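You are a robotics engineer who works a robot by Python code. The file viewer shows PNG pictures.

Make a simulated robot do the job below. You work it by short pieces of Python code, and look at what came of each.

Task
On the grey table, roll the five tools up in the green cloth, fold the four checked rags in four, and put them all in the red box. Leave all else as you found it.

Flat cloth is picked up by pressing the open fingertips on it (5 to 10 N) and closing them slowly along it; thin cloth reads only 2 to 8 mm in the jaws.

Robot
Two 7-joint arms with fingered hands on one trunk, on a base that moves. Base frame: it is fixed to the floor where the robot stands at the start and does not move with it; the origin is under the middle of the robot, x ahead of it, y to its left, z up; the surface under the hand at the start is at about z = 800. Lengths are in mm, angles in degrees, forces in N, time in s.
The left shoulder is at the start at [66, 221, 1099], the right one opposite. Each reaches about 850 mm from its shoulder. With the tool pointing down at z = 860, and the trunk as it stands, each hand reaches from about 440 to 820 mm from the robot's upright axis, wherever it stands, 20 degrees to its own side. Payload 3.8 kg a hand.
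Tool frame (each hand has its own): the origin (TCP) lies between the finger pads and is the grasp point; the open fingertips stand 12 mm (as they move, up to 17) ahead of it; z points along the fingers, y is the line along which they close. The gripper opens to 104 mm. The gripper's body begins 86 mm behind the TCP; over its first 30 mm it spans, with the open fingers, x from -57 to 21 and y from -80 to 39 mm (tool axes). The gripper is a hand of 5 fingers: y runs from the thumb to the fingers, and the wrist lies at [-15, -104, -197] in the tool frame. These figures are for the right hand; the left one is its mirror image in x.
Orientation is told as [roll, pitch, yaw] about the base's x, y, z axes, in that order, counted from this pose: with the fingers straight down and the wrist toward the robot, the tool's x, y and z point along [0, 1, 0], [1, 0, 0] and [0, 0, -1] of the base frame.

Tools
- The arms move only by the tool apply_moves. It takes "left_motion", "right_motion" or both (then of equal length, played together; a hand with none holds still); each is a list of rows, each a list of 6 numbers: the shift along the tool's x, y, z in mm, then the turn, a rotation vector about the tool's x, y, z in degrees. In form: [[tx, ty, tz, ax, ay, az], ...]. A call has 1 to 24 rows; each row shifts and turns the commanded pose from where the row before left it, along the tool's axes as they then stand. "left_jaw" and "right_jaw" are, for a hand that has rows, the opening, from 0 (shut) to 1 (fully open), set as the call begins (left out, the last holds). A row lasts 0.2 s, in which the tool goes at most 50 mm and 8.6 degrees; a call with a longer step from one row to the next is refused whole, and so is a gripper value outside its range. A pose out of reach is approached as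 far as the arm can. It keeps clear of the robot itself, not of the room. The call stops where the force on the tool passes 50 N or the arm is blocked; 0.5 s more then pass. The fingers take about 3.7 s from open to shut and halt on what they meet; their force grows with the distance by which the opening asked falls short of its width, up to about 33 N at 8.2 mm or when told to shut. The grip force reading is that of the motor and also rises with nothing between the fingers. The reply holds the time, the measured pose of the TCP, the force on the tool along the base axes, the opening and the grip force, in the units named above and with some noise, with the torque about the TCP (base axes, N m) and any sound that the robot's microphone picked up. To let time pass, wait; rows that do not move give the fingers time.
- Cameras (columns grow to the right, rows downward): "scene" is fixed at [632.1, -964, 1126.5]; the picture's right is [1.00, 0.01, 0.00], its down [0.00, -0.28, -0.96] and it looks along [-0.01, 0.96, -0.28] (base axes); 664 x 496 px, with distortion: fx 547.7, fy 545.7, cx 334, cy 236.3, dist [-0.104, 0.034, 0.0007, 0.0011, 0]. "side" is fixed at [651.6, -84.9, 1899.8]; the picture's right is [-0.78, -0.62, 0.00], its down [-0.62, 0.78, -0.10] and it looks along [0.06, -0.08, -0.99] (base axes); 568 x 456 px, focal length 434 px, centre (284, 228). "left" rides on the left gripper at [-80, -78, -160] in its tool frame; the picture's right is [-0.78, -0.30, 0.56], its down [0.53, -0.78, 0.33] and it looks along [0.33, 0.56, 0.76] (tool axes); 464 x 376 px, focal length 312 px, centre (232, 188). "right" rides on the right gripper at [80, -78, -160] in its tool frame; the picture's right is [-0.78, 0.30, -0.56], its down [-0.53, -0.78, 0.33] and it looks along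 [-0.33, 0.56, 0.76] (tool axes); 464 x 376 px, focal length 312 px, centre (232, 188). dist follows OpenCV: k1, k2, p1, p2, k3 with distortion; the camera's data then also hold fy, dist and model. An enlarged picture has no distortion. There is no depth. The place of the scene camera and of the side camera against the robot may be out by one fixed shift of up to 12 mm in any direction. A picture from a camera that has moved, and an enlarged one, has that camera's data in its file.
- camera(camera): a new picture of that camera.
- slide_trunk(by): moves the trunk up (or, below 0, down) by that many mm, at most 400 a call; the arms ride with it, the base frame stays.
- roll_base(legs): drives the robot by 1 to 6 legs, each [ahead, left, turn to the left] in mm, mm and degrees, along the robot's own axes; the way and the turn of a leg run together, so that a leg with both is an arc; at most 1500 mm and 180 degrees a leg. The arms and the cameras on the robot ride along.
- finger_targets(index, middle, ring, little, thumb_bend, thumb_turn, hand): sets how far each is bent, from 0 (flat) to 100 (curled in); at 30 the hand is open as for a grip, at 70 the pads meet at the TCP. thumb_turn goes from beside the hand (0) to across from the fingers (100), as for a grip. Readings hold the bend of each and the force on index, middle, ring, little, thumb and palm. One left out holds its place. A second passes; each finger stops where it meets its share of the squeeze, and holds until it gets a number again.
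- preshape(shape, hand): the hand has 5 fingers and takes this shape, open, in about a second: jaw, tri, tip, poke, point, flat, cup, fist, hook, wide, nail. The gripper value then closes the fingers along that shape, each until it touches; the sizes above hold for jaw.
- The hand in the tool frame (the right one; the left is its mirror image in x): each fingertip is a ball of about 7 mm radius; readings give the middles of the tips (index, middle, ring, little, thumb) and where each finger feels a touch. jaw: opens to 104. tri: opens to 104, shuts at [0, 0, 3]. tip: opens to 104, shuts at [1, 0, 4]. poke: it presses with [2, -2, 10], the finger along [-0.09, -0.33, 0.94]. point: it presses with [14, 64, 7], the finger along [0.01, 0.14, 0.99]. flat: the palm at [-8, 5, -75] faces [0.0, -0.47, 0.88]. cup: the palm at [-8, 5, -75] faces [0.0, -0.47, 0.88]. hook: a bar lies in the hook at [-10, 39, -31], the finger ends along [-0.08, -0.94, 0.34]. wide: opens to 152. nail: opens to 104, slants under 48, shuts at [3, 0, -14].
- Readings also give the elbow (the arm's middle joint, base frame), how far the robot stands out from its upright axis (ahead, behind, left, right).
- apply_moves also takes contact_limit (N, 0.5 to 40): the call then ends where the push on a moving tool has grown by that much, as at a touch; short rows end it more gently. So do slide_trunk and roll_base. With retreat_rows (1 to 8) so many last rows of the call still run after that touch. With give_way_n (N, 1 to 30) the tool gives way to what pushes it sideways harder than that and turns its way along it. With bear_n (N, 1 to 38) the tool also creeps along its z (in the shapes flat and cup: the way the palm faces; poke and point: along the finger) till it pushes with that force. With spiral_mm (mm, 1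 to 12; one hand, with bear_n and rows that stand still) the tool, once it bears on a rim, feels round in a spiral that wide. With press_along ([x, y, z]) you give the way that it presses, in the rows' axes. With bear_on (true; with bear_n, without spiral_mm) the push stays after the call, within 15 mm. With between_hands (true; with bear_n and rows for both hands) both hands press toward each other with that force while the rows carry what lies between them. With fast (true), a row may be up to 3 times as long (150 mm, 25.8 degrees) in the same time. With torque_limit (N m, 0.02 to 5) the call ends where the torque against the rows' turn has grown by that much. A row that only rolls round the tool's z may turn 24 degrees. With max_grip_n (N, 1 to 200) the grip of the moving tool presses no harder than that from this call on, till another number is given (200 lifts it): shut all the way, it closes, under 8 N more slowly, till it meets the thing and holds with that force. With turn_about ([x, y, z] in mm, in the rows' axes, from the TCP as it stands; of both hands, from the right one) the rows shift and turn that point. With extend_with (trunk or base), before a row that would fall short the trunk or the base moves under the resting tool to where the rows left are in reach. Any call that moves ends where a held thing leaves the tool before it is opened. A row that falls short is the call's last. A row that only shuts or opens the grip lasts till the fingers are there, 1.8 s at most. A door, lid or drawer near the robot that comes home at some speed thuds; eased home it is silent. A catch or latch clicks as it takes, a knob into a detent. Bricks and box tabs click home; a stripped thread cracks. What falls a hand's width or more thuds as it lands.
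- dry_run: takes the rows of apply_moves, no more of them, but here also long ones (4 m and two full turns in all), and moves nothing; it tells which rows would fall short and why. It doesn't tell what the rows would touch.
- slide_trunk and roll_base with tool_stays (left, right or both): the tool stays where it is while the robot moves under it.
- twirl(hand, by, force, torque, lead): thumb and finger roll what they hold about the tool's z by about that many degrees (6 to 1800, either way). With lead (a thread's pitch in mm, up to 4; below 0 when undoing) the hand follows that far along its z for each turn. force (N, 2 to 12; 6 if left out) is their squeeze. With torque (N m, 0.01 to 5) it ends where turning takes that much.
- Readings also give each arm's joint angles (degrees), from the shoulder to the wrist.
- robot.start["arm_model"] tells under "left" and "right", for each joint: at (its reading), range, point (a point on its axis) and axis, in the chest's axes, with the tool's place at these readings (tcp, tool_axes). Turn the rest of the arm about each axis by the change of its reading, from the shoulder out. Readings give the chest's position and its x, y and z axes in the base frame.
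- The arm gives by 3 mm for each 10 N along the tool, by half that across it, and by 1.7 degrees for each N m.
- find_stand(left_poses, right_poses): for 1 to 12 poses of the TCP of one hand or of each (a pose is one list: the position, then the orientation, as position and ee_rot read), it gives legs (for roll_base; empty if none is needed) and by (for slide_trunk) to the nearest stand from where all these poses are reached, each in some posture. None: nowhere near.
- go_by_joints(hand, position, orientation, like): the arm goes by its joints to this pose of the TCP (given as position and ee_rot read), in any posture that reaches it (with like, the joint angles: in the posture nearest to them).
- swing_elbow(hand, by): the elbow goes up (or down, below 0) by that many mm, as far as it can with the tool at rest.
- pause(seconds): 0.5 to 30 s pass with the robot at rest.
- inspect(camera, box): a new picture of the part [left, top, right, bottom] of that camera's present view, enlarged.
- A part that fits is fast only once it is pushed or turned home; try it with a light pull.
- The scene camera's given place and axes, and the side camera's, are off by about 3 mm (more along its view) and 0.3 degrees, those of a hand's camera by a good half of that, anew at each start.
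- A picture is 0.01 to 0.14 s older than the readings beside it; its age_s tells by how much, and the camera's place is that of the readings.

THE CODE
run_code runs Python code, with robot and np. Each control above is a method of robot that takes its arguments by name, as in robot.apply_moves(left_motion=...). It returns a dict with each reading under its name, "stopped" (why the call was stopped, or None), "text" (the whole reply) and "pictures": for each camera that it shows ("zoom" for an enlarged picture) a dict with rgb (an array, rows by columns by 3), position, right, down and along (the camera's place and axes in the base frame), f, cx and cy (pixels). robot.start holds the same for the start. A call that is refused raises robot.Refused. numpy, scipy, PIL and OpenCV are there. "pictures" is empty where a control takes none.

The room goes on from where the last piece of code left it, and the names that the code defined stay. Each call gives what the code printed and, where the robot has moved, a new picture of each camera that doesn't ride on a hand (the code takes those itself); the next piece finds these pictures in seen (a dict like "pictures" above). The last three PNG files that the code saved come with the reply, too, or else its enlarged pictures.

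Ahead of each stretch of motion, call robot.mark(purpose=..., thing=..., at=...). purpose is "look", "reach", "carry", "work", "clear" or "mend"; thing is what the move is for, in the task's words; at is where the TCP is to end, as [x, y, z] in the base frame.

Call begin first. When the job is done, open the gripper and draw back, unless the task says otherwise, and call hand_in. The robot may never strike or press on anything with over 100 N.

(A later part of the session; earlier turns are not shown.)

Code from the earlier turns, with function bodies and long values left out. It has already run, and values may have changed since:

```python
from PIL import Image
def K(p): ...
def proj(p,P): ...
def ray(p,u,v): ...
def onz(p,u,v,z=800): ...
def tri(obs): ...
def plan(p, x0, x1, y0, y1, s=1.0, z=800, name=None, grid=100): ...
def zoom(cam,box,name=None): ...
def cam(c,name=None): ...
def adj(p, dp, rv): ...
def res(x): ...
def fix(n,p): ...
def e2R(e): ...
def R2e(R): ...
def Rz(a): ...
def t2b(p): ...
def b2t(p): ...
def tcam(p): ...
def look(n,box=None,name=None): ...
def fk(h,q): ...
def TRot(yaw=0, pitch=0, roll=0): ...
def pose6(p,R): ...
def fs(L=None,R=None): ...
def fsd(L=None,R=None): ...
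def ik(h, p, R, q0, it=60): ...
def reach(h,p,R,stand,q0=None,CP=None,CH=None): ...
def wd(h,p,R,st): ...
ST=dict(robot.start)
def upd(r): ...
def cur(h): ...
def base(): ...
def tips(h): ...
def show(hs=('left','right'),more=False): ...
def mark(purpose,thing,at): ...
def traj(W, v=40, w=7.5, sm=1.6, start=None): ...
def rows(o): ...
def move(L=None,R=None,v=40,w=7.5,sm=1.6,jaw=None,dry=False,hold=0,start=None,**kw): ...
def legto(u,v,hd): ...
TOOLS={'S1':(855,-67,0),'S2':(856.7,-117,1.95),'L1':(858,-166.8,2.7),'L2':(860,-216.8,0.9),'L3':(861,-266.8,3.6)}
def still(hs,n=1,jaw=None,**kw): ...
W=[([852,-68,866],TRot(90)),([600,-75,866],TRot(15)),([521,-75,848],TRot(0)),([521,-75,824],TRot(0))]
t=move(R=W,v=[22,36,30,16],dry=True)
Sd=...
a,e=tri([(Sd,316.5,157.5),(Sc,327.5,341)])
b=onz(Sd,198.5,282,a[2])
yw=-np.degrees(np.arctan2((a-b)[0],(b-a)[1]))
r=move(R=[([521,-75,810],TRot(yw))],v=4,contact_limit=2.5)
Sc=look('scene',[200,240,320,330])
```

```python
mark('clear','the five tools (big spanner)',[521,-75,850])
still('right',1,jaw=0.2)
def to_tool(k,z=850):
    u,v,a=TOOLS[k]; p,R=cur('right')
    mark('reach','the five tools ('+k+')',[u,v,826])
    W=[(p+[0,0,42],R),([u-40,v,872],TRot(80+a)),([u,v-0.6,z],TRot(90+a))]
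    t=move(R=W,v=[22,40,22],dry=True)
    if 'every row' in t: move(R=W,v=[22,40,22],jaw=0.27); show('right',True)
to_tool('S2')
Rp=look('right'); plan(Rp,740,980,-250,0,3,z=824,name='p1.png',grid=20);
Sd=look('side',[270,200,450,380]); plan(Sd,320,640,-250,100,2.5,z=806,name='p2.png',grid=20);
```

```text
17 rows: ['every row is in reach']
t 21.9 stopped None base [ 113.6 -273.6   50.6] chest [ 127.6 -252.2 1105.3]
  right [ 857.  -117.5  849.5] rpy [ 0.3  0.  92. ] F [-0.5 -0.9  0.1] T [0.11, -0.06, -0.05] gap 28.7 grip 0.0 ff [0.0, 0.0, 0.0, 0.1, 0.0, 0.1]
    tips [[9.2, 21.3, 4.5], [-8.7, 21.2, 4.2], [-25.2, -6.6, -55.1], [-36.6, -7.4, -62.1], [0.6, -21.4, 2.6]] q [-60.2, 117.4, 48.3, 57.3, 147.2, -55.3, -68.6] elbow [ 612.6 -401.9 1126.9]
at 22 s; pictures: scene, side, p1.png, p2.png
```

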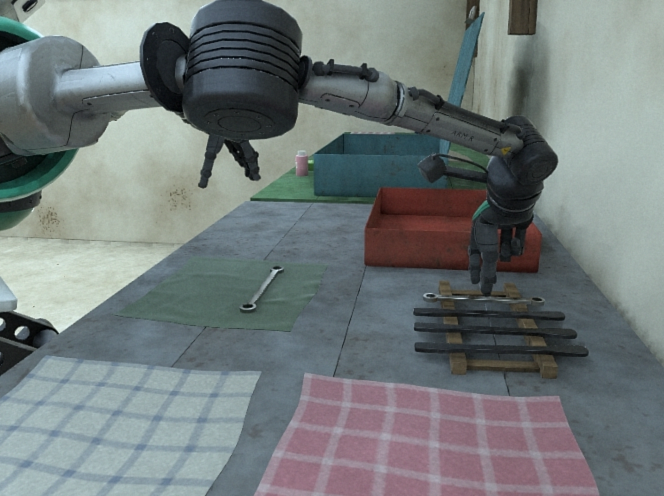

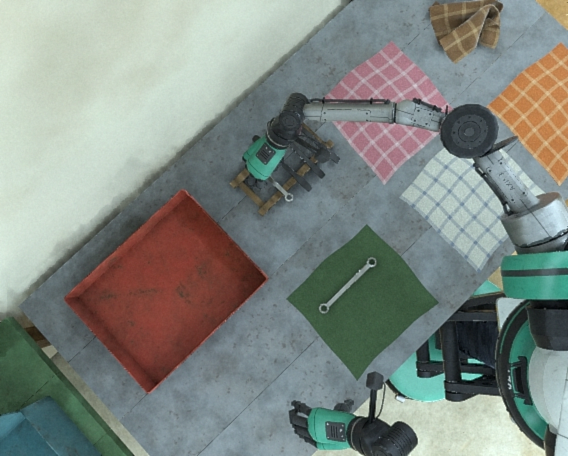

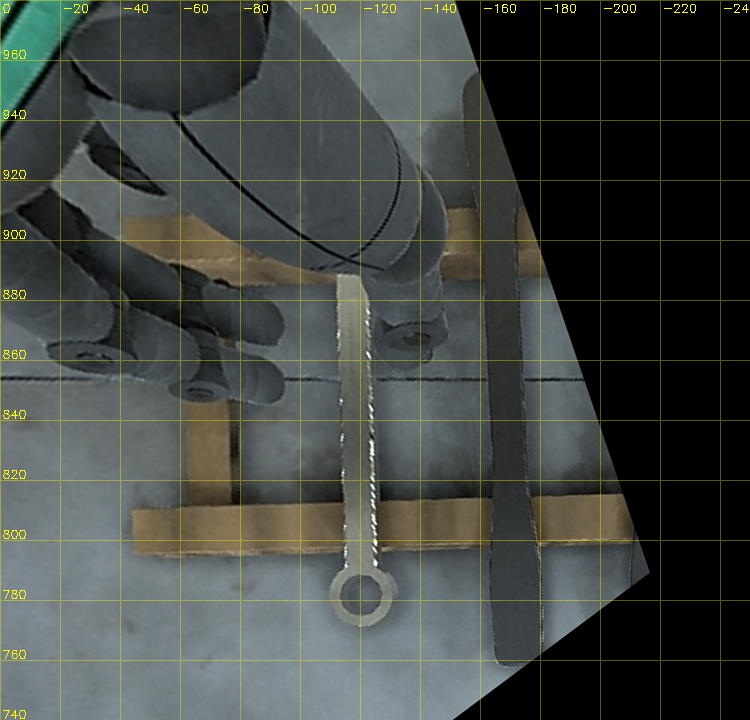

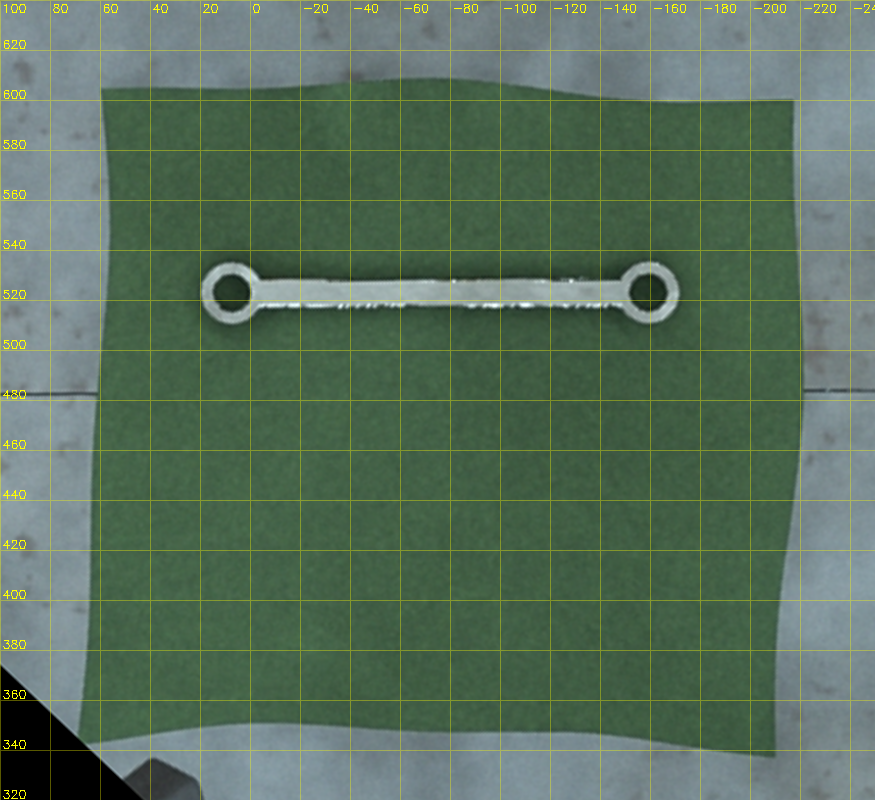

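```python
def pick_carry(k,uv,zg=826,zh=828,yw=-1.5,grip=18,dv=-0.6):
    u,v,a=TOOLS[k]
    move(R=[([u,v+dv,zg],TRot(90+a))],v=14)
    still('right',1,jaw=0,max_grip_n=grip); show('right'); print('   touch',ST.get('right_touch'))
    if ST['right_gripper_force']<8: print('no grip'); return
    mark('carry','the five tools ('+k+')',[uv[0],uv[1],zh-10])
    W=[([u-3,v,868],TRot(90+a)),([uv[0]+80,uv[1]-10,872],TRot(15)),([uv[0],uv[1],zh+24],TRot(yw)),([uv[0],uv[1],zh],TRot(yw))]
    move(R=W,v=[22,36,30,16]); show('right',True); print('   touch',ST.get('right_touch'))
pick_carry('S2',(499,-76))
Sd=look('side',[270,200,450,380]); Sc=look('scene',[190,235,320,335]); plan(Sd,420,640,-250,100,2.5,z=826,name='p1.png',grid=20);Image.fromarray(Sc['rgb']).save('p2.png')
```

```text
t 24.8 stopped None base [ 113.6 -273.6   50.6] chest [ 127.7 -252.2 1105.3]
  right [ 857.4 -117.3  826.3] rpy [-0.2 -0.1 92. ] F [-0.8 -0.2  0.3] T [0.03, -0.09, -0.06] gap 5.3 grip 18.4 ff [8.8, 8.4, 0.0, 0.0, 17.0, 0.1]
   touch [[8.8, 3.8, 3.8], [-9.4, 3.4, 4.4], None, None, [-0.2, -6.8, 2.9]]
t 28.8 stopped None base [ 113.6 -273.6   50.6] chest [ 127.3 -252.5 1107. ]
  right [499.1 -76.4 827.7] rpy [ 0.1  0.1 -1.3] F [-0.1 -0.4 -0.6] T [0.06, -0.01, 0.04] gap 5.1 grip 17.8 ff [9.0, 7.9, 0.0, 0.1, 17.0, 0.1]
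    tips [[8.6, 8.3, 4.0], [-10.1, 8.2, 4.0], [-25.1, -5.0, -64.2], [-37.0, -5.1, -71.4], [0.5, -11.8, 3.1]] q [-51.4, 141.4, 49.3, 135.5, 67.5, -89.7, 147.8] elbow [ 592.7 -292.6 1192.9]
   touch [[9.9, 4.0, 4.5], [-9.0, 3.6, 4.6], None, None, [1.0, -6.9, 3.4]]
at 29 s; pictures: scene, side, p1.png, p2.png
```

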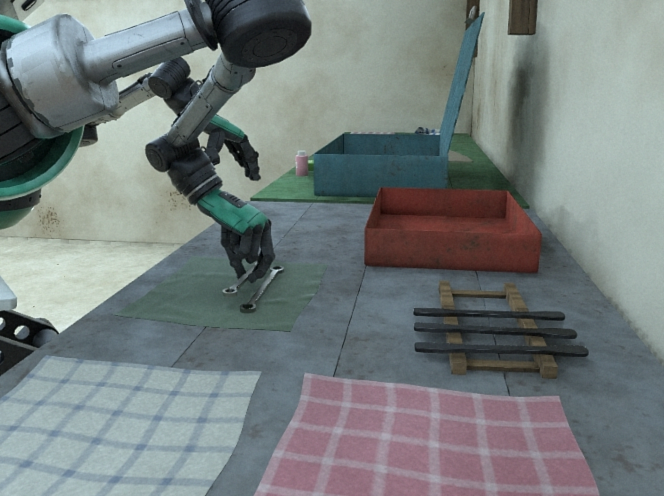

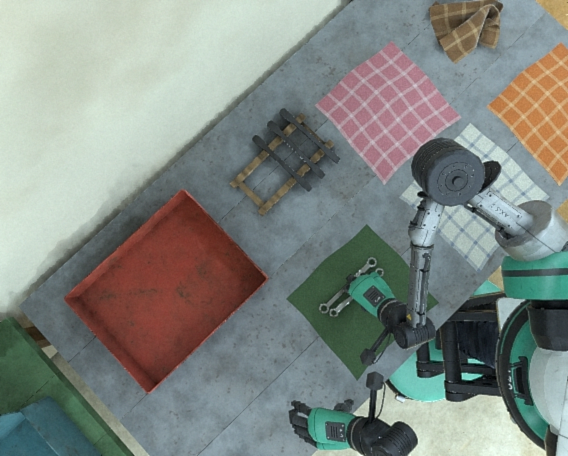

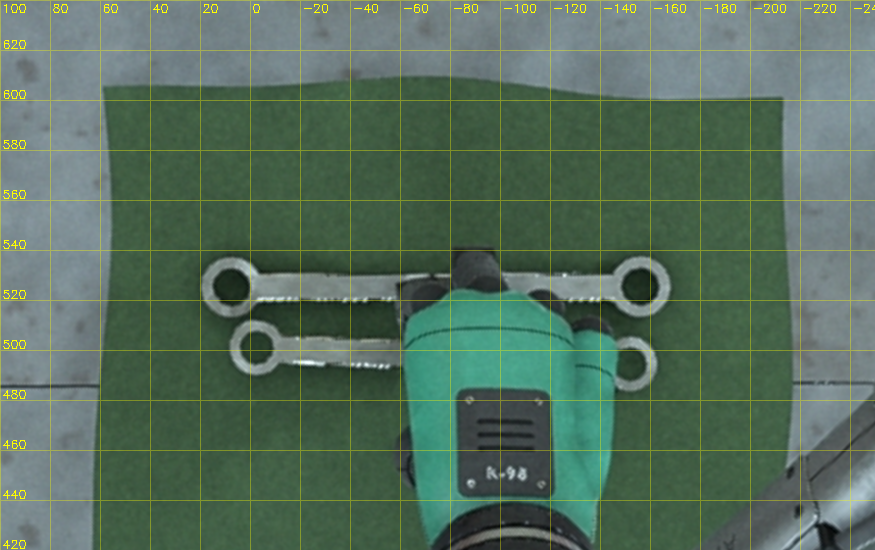

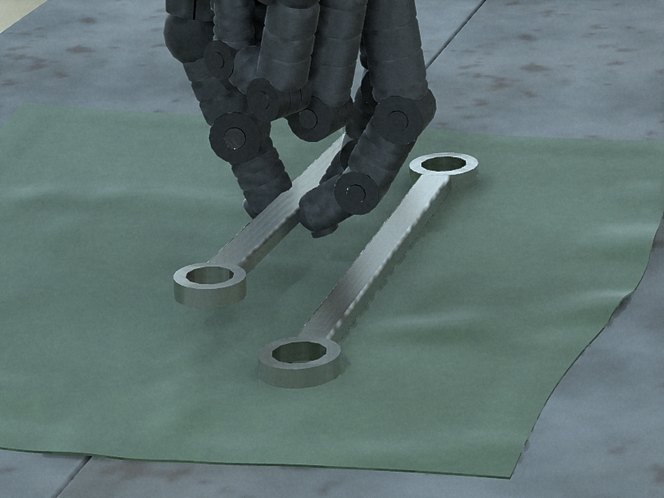

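```python
r=move(R=[([500.5,-76,820],TRot(1.0)),([500.5,-76,813],TRot(1.0))],v=[5,3],contact_limit=2.5); show('right')
mark('clear','the five tools (small spanner)',[500,-76,856])
p,R=cur('right'); move(R=[(p+[-0.5,0,2],R)],v=2,sm=0.5,jaw=0.17,hold=1); show('right')
to_tool('L1')
Rp=look('right'); plan(Rp,740,980,-300,-50,3,z=824,name='p1.png',grid=20);
Sd=look('side',[270,200,450,380]); plan(Sd,420,640,-250,100,2.5,z=809,name='p2.png',grid=20);
```

```text
STOPPED: stopped in row 6 (right hand): the force on the tool changed by as much as was asked; the commanded pose now lies on the row's line, as far along as the tool got
t 30.7 stopped stopped in row 6 (right hand): the force on the tool changed by as much as was asked; the commanded pose now lies on the row's line, as far along as the tool got base [ 113.6 -273.6   50.6] chest [ 127.1 -252.6 1107. ]
  right [500.2 -75.1 813.8] rpy [-0.2 -0.2  0.7] F [-0.9  0.4  1.4] T [0.07, -0.1, 0.04] gap 4.5 grip 17.9 ff [8.5, 8.8, 0.0, 0.0, 17.0, 0.0]
t 31.8 stopped None base [ 113.6 -273.6   50.6] chest [ 127.3 -252.6 1107. ]
  right [499.6 -76.  815.9] rpy [-0.2 -0.1  0.7] F [-0.6 -0.4 -0.1] T [0.05, -0.07, 0.01] gap 19.8 grip 0.1 ff [0.1, 0.1, 0.1, 0.1, 0.0, 0.0]
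17 rows: ['every row is in reach']
t 35.7 stopped None base [ 113.6 -273.6   50.6] chest [ 127.2 -252.7 1107.5]
  right [ 857.9 -166.2  850.5] rpy [ 0.1 -0.2 92.7] F [-1.  -0.3 -0.3] T [0.08, -0.12, -0.07] gap 29.2 grip 0.0 ff [0.0, 0.1, 0.0, 0.0, 0.0, 0.1]
    tips [[8.9, 21.3, 4.2], [-8.5, 21.1, 4.0], [-25.2, -7.8, -56.2], [-35.8, -7.8, -62.6], [-0.4, -21.8, 3.3]] q [-51.4, 112.5, 37.2, 60.9, 150.8, -56.1, -74.2] elbow [ 605.7 -432.  1137.9]
at 36 s; pictures: scene, side, p1.png, p2.png
```

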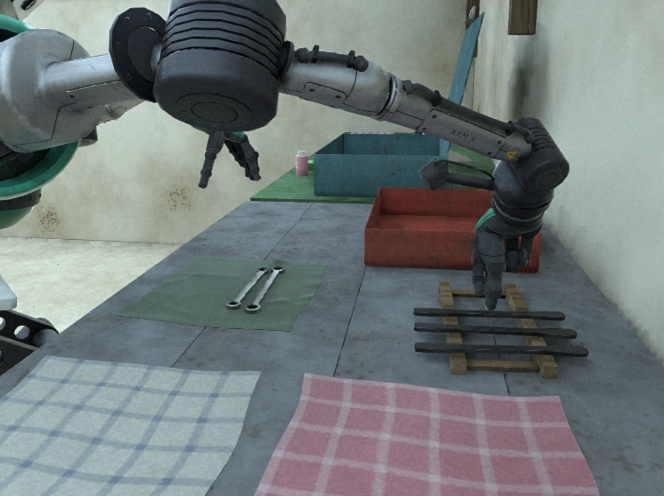

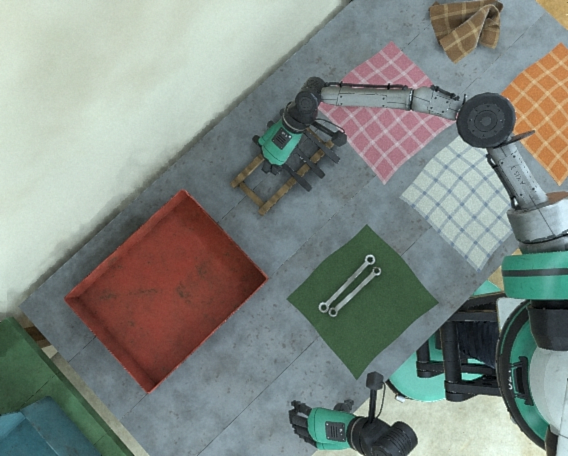

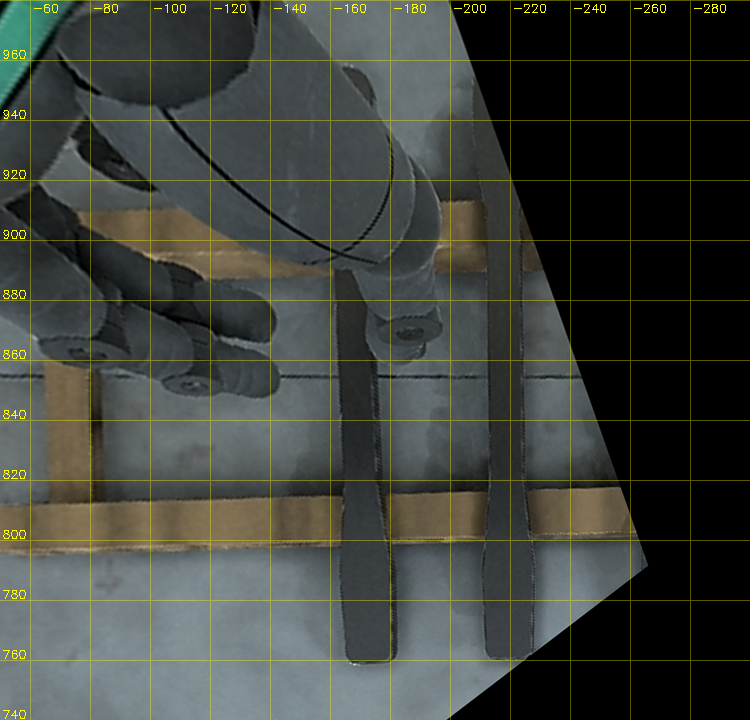

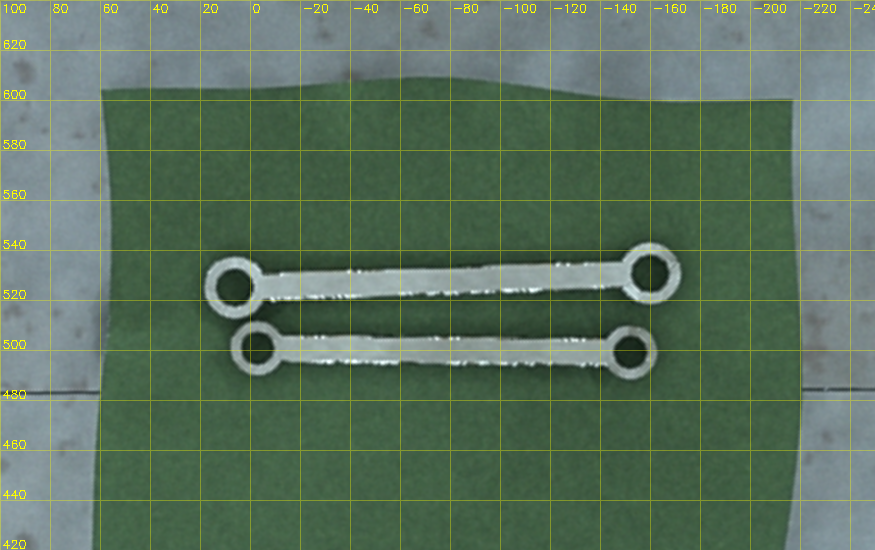

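```python
pick_carry('L1',(503,-76),zg=825.5,zh=830,yw=0,dv=-1.3,grip=22)
Sd=look('side',[270,200,450,380]); Sc=look('scene',[190,235,320,335]); plan(Sd,420,640,-250,100,2.5,z=828,name='p1.png',grid=20);Image.fromarray(Sc['rgb']).save('p2.png')
```

```text
t 38.5 stopped None base [ 113.6 -273.6   50.6] chest [ 127.3 -252.8 1107.5]
  right [ 858.4 -167.8  824.8] rpy [ 0.  -0.1 92.5] F [-0.2 -0.4  0.4] T [0.06, -0.04, -0.01] gap 14.7 grip 21.9 ff [10.2, 9.6, 0.0, 0.0, 19.6, 0.1]
   touch [[9.0, 8.2, 3.6], [-10.1, 9.0, 3.4], None, None, [-0.9, -10.4, 2.5]]
t 42.7 stopped None base [ 113.6 -273.6   50.6] chest [ 127.1 -252.6 1107.4]
  right [502.3 -78.1 828.7] rpy [-0.  -0.1  0.6] F [-0.4 -0.7 -0.8] T [0.08, -0.02, 0.05] gap 14.6 grip 22.0 ff [10.2, 9.6, 0.0, 0.1, 19.9, 0.1]
    tips [[8.3, 13.5, 3.3], [-9.0, 13.4, 3.1], [-24.6, -4.9, -65.0], [-36.6, -6.6, -70.2], [0.1, -14.7, 1.5]] q [-51.6, 139.9, 49.1, 136.3, 65.5, -89.8, 145.6] elbow [ 594.8 -300.1 1190.9]
   touch [[8.6, 8.9, 3.9], [-8.9, 9.1, 3.4], None, None, [0.2, -9.8, 2.0]]
at 43 s; pictures: scene, side, p1.png, p2.png
```

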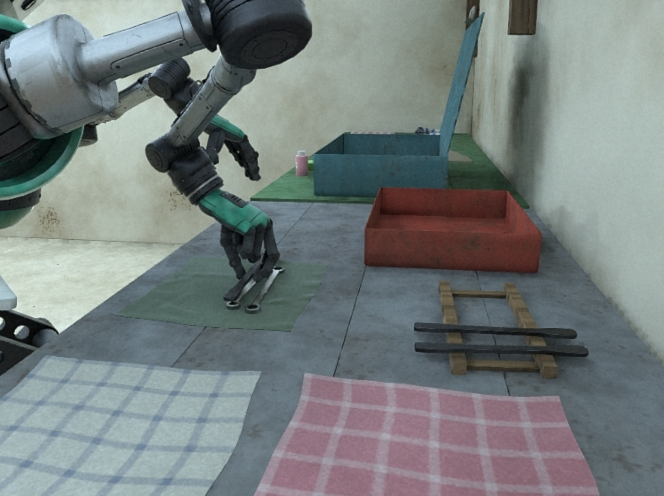

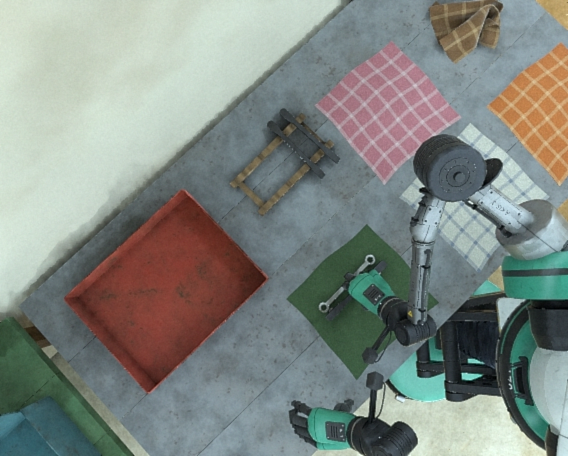

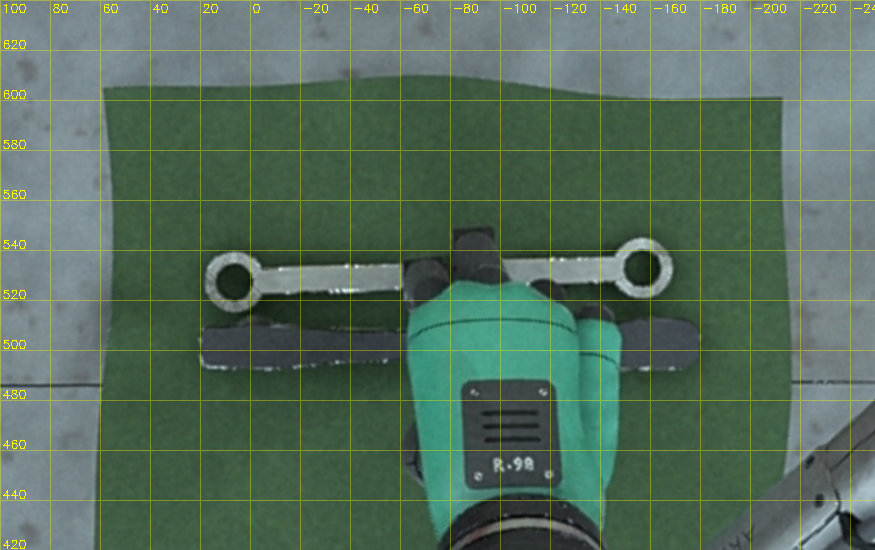

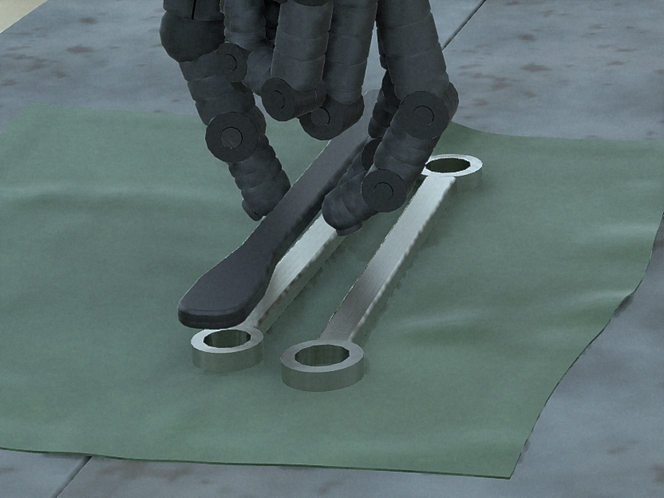

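```python
r=move(R=[([502.5,-74.5,823],TRot(0)),([502.5,-74.5,814],TRot(0))],v=[5,3],contact_limit=2.5); show('right')
mark('clear','the five tools (tyre lever)',[502,-75,860])
p,R=cur('right'); move(R=[(p+[0,0,2],R)],v=2,sm=0.5,jaw=0.23,hold=1); show('right')
def to_tool(k,z=850,j=0.32):
    u,v,a=TOOLS[k]; p,R=cur('right')
    mark('reach','the five tools ('+k+')',[u,v,826])
    W=[(p+[0,0,42],R),([u-40,v,872],TRot(80+a)),([u,v-1.3,z],TRot(90+a))]
    t=move(R=W,v=[20,40,22],dry=True)
    if 'every row' in t: move(R=W,v=[20,40,22],jaw=j); show('right',True)
to_tool('L2')
Rp=look('right'); plan(Rp,740,980,-340,-90,3,z=824,name='p1.png',grid=20);
Sd=look('side',[270,200,450,380]); plan(Sd,420,640,-250,100,2.5,z=813,name='p2.png',grid=20);Sc=look('scene',[190,245,310,335],name='p3.png')
```

```text
t 44.1 stopped None base [ 113.6 -273.6   50.6] chest [ 127.1 -252.7 1107.4]
  right [502.8 -74.5 815.1] rpy [-0.1 -0.1 -0.4] F [-0.7 -0.8  0.6] T [0.09, -0.04, 0.06] gap 14.6 grip 21.8 ff [10.5, 11.1, 0.0, 0.1, 20.1, 0.0]
t 45.9 stopped None base [ 113.6 -273.6   50.6] chest [ 127.1 -252.7 1107.4]
  right [502.8 -74.3 815.6] rpy [-0.1 -0.1 -0.4] F [-0.4 -0.8  0.5] T [0.07, -0.02, 0.05] gap 25.1 grip 0.1 ff [0.3, 0.5, 0.0, 0.0, 0.1, 0.0]
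17 rows: ['every row is in reach']
t 49.9 stopped None base [ 113.6 -273.6   50.6] chest [ 128.  -252.1 1104.7]
  right [ 860.  -217.8  851.4] rpy [ 0.   0.2 90.8] F [-0.2 -0.4  0.1] T [0.07, -0.05, -0.02] gap 32.2 grip 0.0 ff [0.1, 0.1, 0.1, 0.1, 0.0, 0.0]
    tips [[9.1, 24.4, 4.1], [-8.9, 23.4, 3.7], [-25.4, -7.2, -56.2], [-36.2, -8.3, -61.9], [-0.3, -24.5, 3.1]] q [-39.2, 106.1, 27.1, 64.5, 147.7, -57.6, -74.5] elbow [ 594.9 -468.  1135.8]
at 50 s; pictures: scene, side, p1.png, p2.png, p3.png
```

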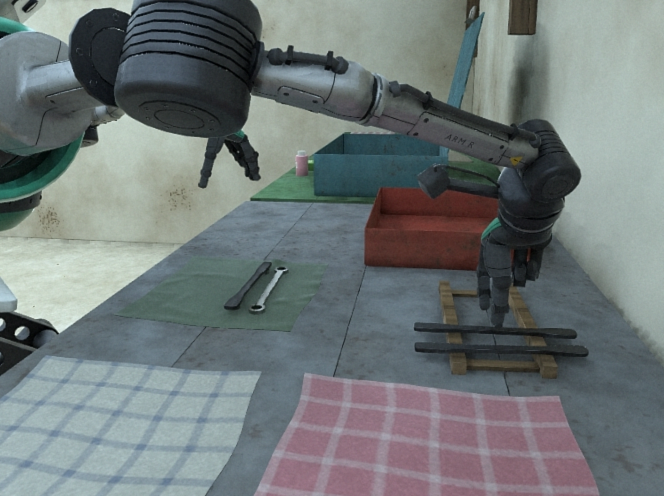

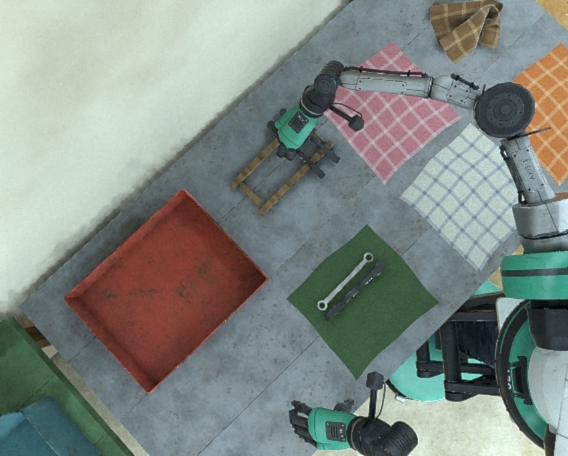

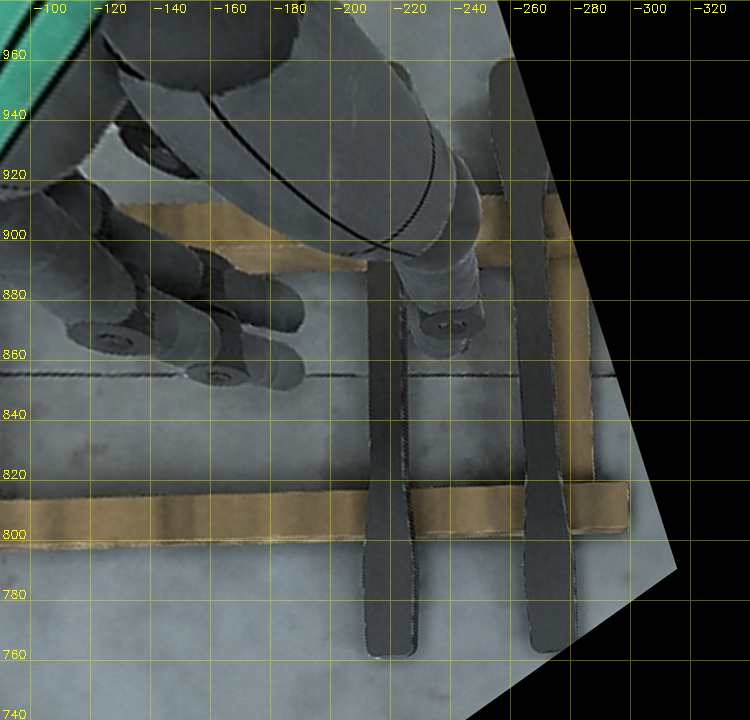

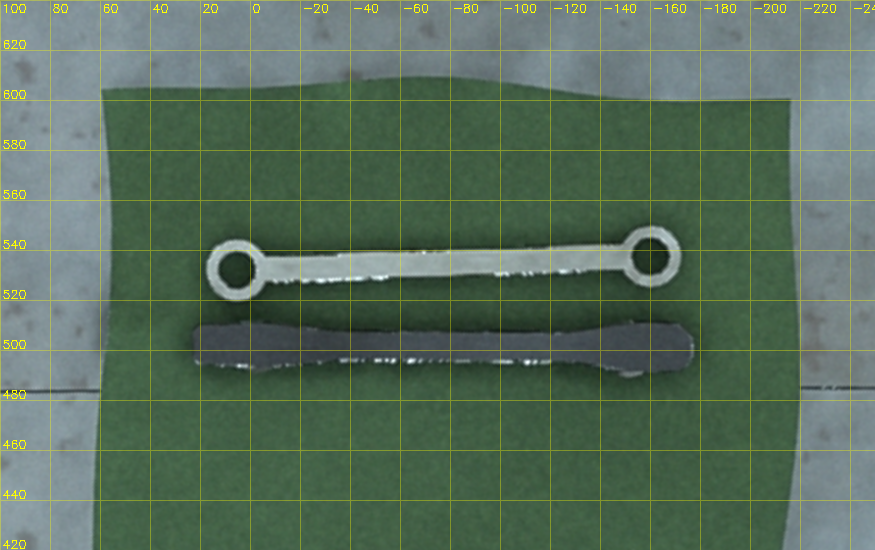

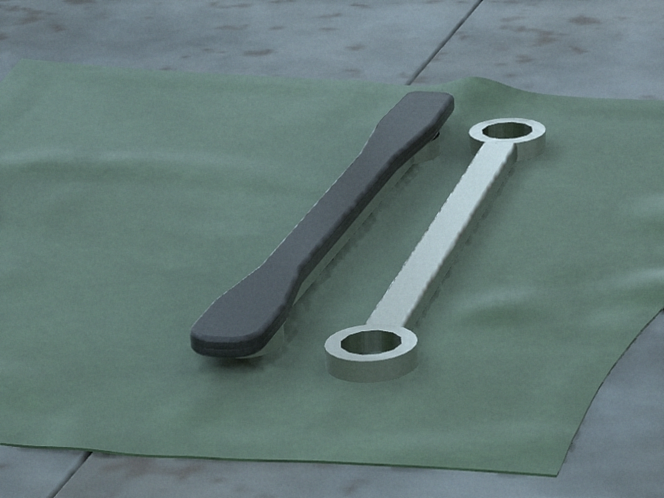

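```python
pick_carry('L2',(566,-76),zg=825.5,zh=826,yw=0,dv=-1.3,grip=22)
Sd=look('side',[270,200,450,380]); Sc=look('scene',[200,235,330,335]); plan(Sd,420,640,-250,100,2.5,z=826,name='p1.png',grid=20);Image.fromarray(Sc['rgb']).save('p2.png')
```

```text
t 52.8 stopped None base [ 113.6 -273.6   50.6] chest [ 128.1 -252.  1104.7]
  right [ 860.2 -218.   824.7] rpy [ 0.1 -0.2 91.2] F [-0.5 -0.6 -0.2] T [0.09, -0.05, -0.03] gap 13.7 grip 22.0 ff [10.5, 9.9, 0.0, 0.0, 20.3, 0.0]
   touch [[9.4, 9.2, 4.1], [-9.7, 9.9, 3.5], None, None, [0.2, -9.1, 3.3]]
t 56.7 stopped None base [ 113.6 -273.6   50.6] chest [ 127.7 -252.8 1106.5]
  right [566.  -75.7 825.2] rpy [-0.4  0.1  0.2] F [-0.1 -0.4 -0.9] T [0.05, -0.01, 0.04] gap 13.3 grip 22.1 ff [10.3, 11.1, 0.1, 0.0, 21.3, 0.0]
    tips [[8.9, 14.6, 4.3], [-7.1, 13.7, 4.5], [-26.0, -4.5, -66.4], [-37.2, -5.5, -70.7], [0.2, -14.6, 3.6]] q [-43.6, 136.6, 38.4, 130.5, 64.4, -80.1, 136.7] elbow [ 592.8 -327.9 1209.1]
   touch [[9.1, 8.8, 4.0], [-7.9, 10.0, 4.4], None, None, [-0.1, -9.4, 2.3]]
at 57 s; pictures: scene, side, p1.png, p2.png
```

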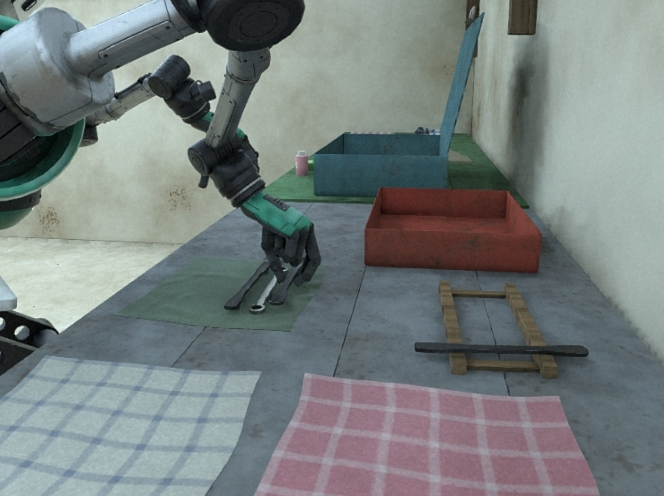

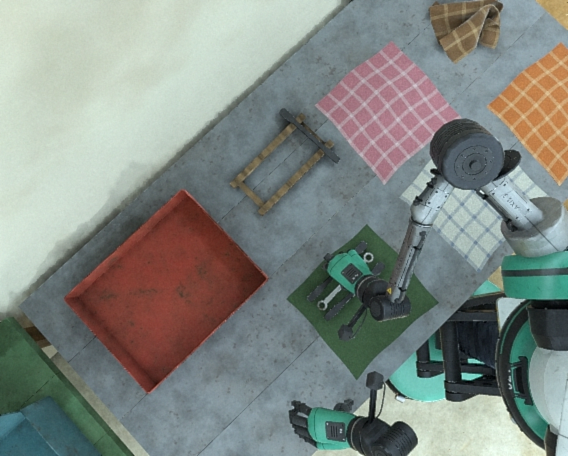

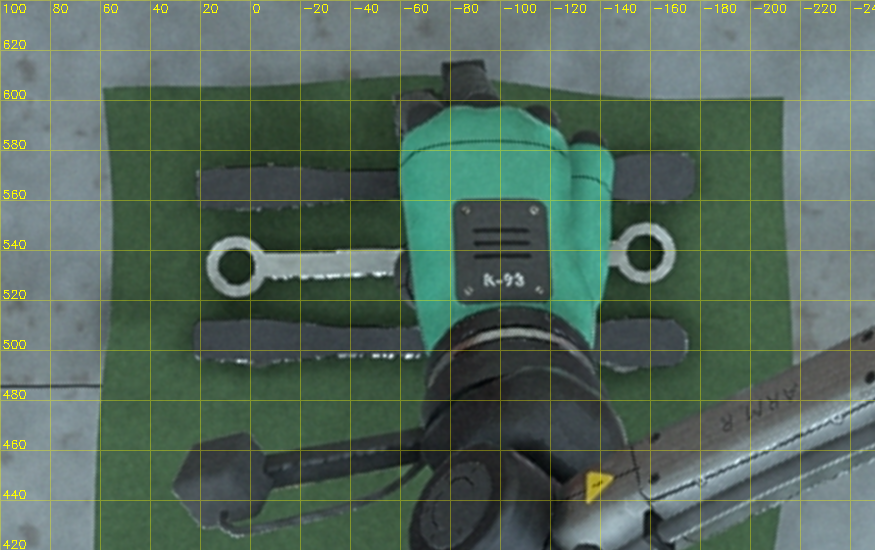

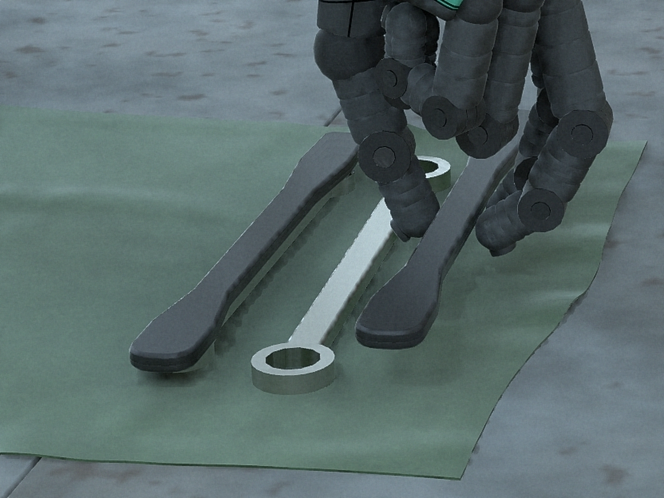

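```python
move(R=[([565,-77.5,815.8],TRot(-0.8)),([548.5,-77.5,815.8],None),([549,-76,829],None),([524,-75,829],None)],v=[6,6,8,10],sm=1.0); show('right')
Sd=look('side',[270,200,450,380]); Sc=look('scene',[190,235,320,335]); plan(Sd,420,640,-250,100,2.5,z=828,name='p1.png',grid=20);Image.fromarray(Sc['rgb']).save('p2.png')
```

```text
t 59.1 stopped None base [ 113.6 -273.6   50.6] chest [ 127.1 -252.6 1107.5]
  right [523.8 -74.9 828.4] rpy [ 0.2 -0.3 -1.1] F [-0.4 -0.3 -1.4] T [0.05, -0.07, 0.03] gap 12.0 grip 22.4 ff [10.5, 9.5, 0.1, 0.0, 20.1, 0.1]
at 59 s; pictures: scene, side, p1.png, p2.png
```

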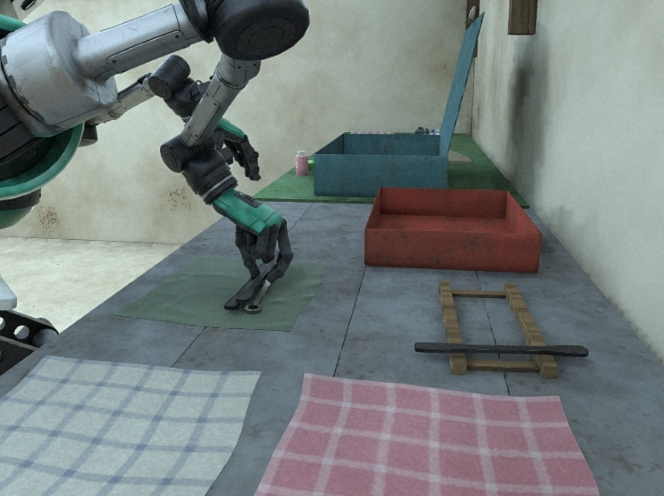

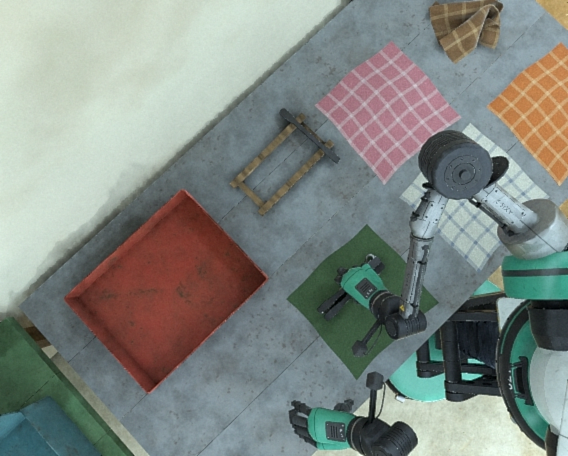

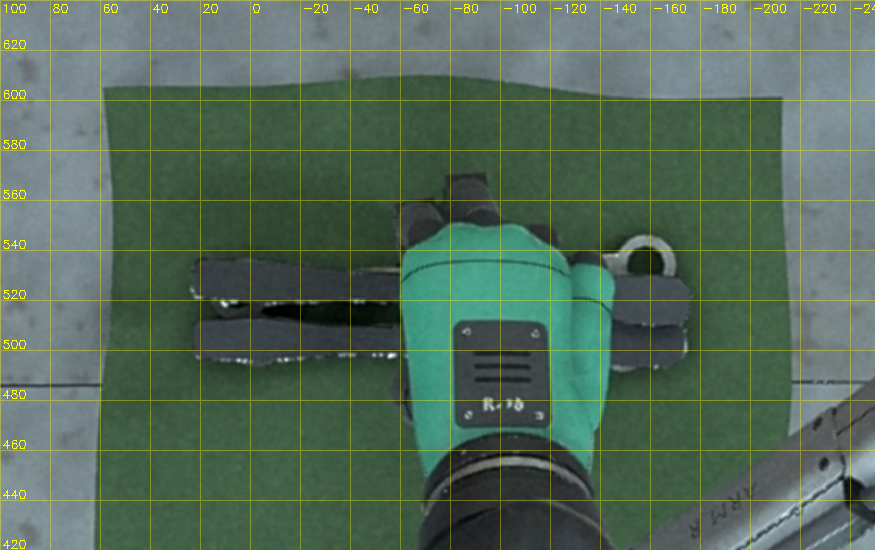

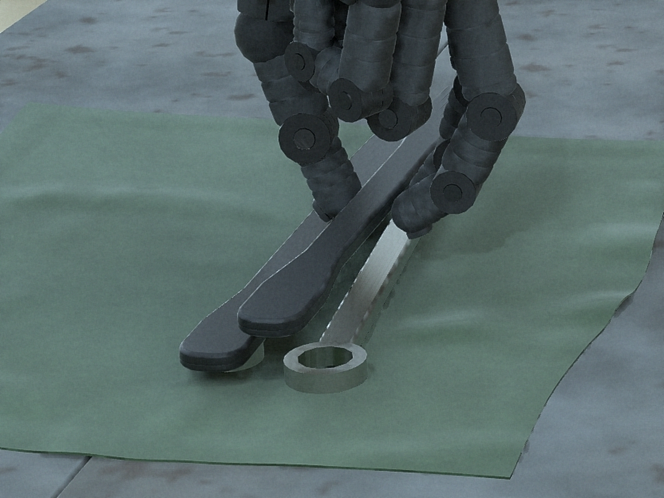

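```python
r=move(R=[([526.5,-75,826],TRot(3.3)),([526.5,-75,818],TRot(3.3))],v=[4,2.5],contact_limit=1.8); show('right')
mark('clear','the five tools (tyre lever)',[526,-75,866])
p,R=cur('right'); move(R=[(p+[0,0,2.5],R)],v=2.5,sm=0.4,jaw=0.22,hold=1); show('right')
to_tool('L3')
Rp=look('right'); plan(Rp,740,980,-380,-130,3,z=824,name='p1.png',grid=20);
Sd=look('side',[270,200,450,380]); plan(Sd,420,640,-250,100,2.5,z=814,name='p2.png',grid=20);Sc=look('scene',[190,245,310,335],name='p3.png')
```

```text
STOPPED: stopped in row 4 (right hand): the force on the tool changed by as much as was asked; the commanded pose now lies on the row's line, as far along as the tool got
t 60.5 stopped stopped in row 4 (right hand): the force on the tool changed by as much as was asked; the commanded pose now lies on the row's line, as far along as the tool got base [ 113.6 -273.6   50.6] chest [ 127.1 -252.7 1107.5]
  right [526.9 -74.7 826. ] rpy [0.2 0.2 2.9] F [-0.4 -0.5 -0.7] T [0.06, -0.03, 0.02] gap 12.3 grip 21.3 ff [10.9, 10.1, 0.0, 0.0, 21.1, 0.1]
t 61.5 stopped None base [ 113.6 -273.6   50.6] chest [ 127.1 -252.7 1107.5]
  right [526.4 -74.9 828.3] rpy [0.2 0.1 3.4] F [-0.4 -0.6  0. ] T [0.07, -0.05, 0.03] gap 21.7 grip 0.1 ff [0.1, 0.0, 0.1, 0.1, 0.0, 0.1]
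17 rows: ['every row is in reach']
t 65.5 stopped None base [ 113.5 -273.6   50.6] chest [ 127.1 -253.1 1107.6]
  right [ 861.2 -269.1  850.5] rpy [-0.1  0.2 93.4] F [-0.6 -0.5 -0.2] T [0.08, -0.08, -0.05] gap 32.9 grip 0.1 ff [0.0, 0.0, 0.0, 0.0, 0.0, 0.0]
    tips [[9.1, 24.2, 4.1], [-7.9, 23.3, 4.2], [-24.7, -6.6, -54.8], [-36.3, -8.4, -61.6], [-0.6, -23.8, 3.2]] q [-30.5, 102.7, 17.4, 62.4, 149.1, -62.5, -82.1] elbow [ 586.5 -487.6 1135.2]
at 65 s; pictures: scene, side, p1.png, p2.png, p3.png
```

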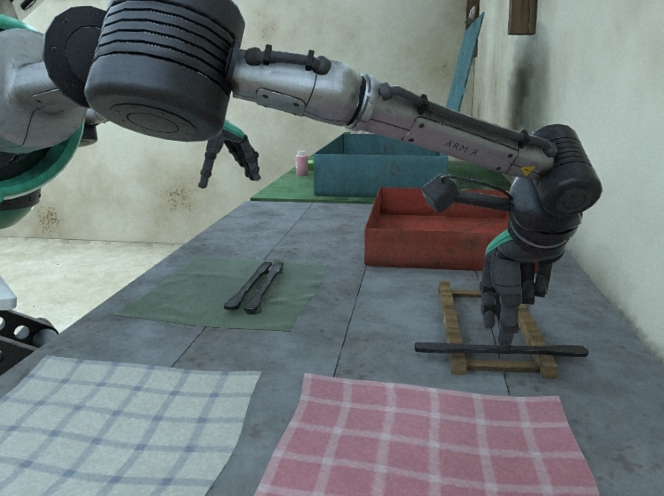

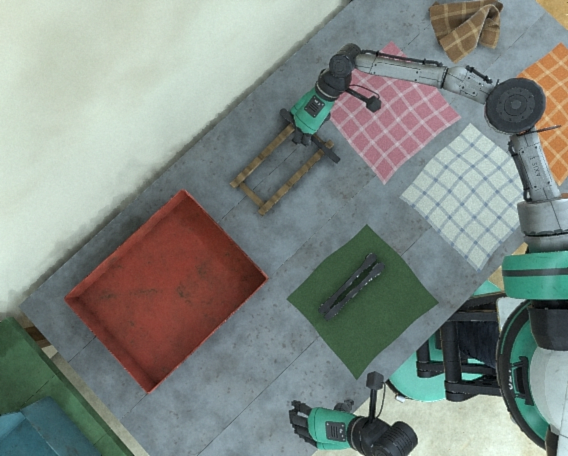

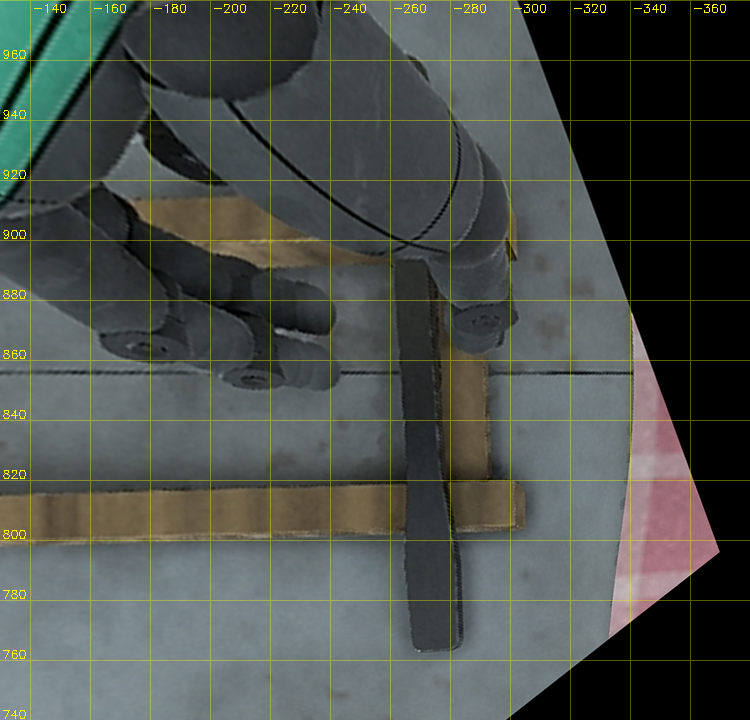

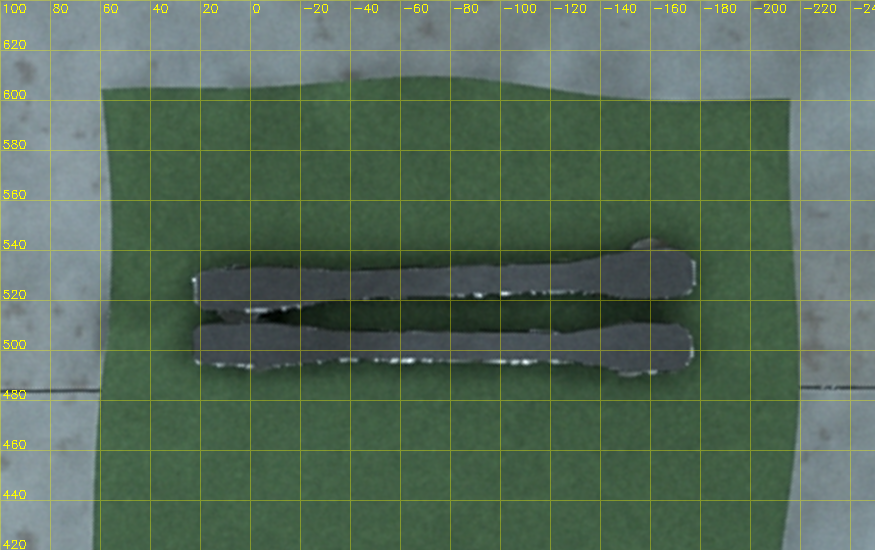

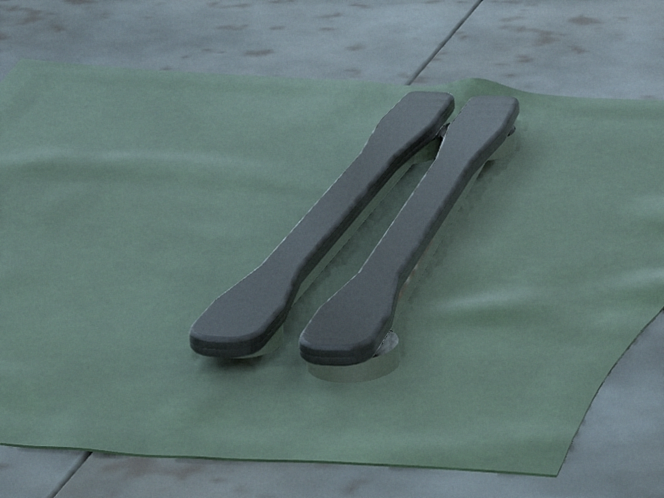

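```python
pick_carry('L3',(515,-75),zg=826,zh=836,yw=1,dv=-2.7,grip=22)
Sd=look('side',[270,200,450,380]); plan(Sd,420,640,-250,100,2.5,z=835,name='p1.png',grid=20);
```

```text
t 68.5 stopped None base [ 113.6 -273.6   50.6] chest [ 127.3 -252.8 1107.4]
  right [ 860.9 -268.7  825.4] rpy [ 0.1 -0.3 93.8] F [-0.3 -0.1  0.2] T [0.0, -0.03, -0.01] gap 14.4 grip 21.4 ff [11.2, 9.7, 0.0, 0.0, 20.9, 0.0]
   touch [[8.1, 9.6, 3.6], [-8.8, 9.6, 2.7], None, None, [-1.3, -8.7, 2.6]]
t 72.7 stopped None base [ 113.6 -273.6   50.6] chest [ 127.1 -252.9 1108. ]
  right [515.9 -74.3 835.6] rpy [-0.2 -0.1  1.1] F [-0.6 -0.6 -0.9] T [0.09, -0.08, 0.05] gap 13.1 grip 22.5 ff [12.1, 9.1, 0.0, 0.0, 21.1, 0.1]
    tips [[7.6, 13.6, 3.9], [-9.7, 15.3, 3.4], [-24.5, -3.7, -64.5], [-36.3, -5.9, -70.9], [-1.1, -13.6, 2.9]] q [-48.8, 139.0, 47.3, 135.1, 66.2, -87.6, 142.3] elbow [ 593.1 -308.7 1200.1]
   touch [[7.1, 9.9, 4.4], [-9.4, 10.1, 2.7], None, None, [-0.6, -9.0, 3.0]]
at 73 s; pictures: scene, side, p1.png
```

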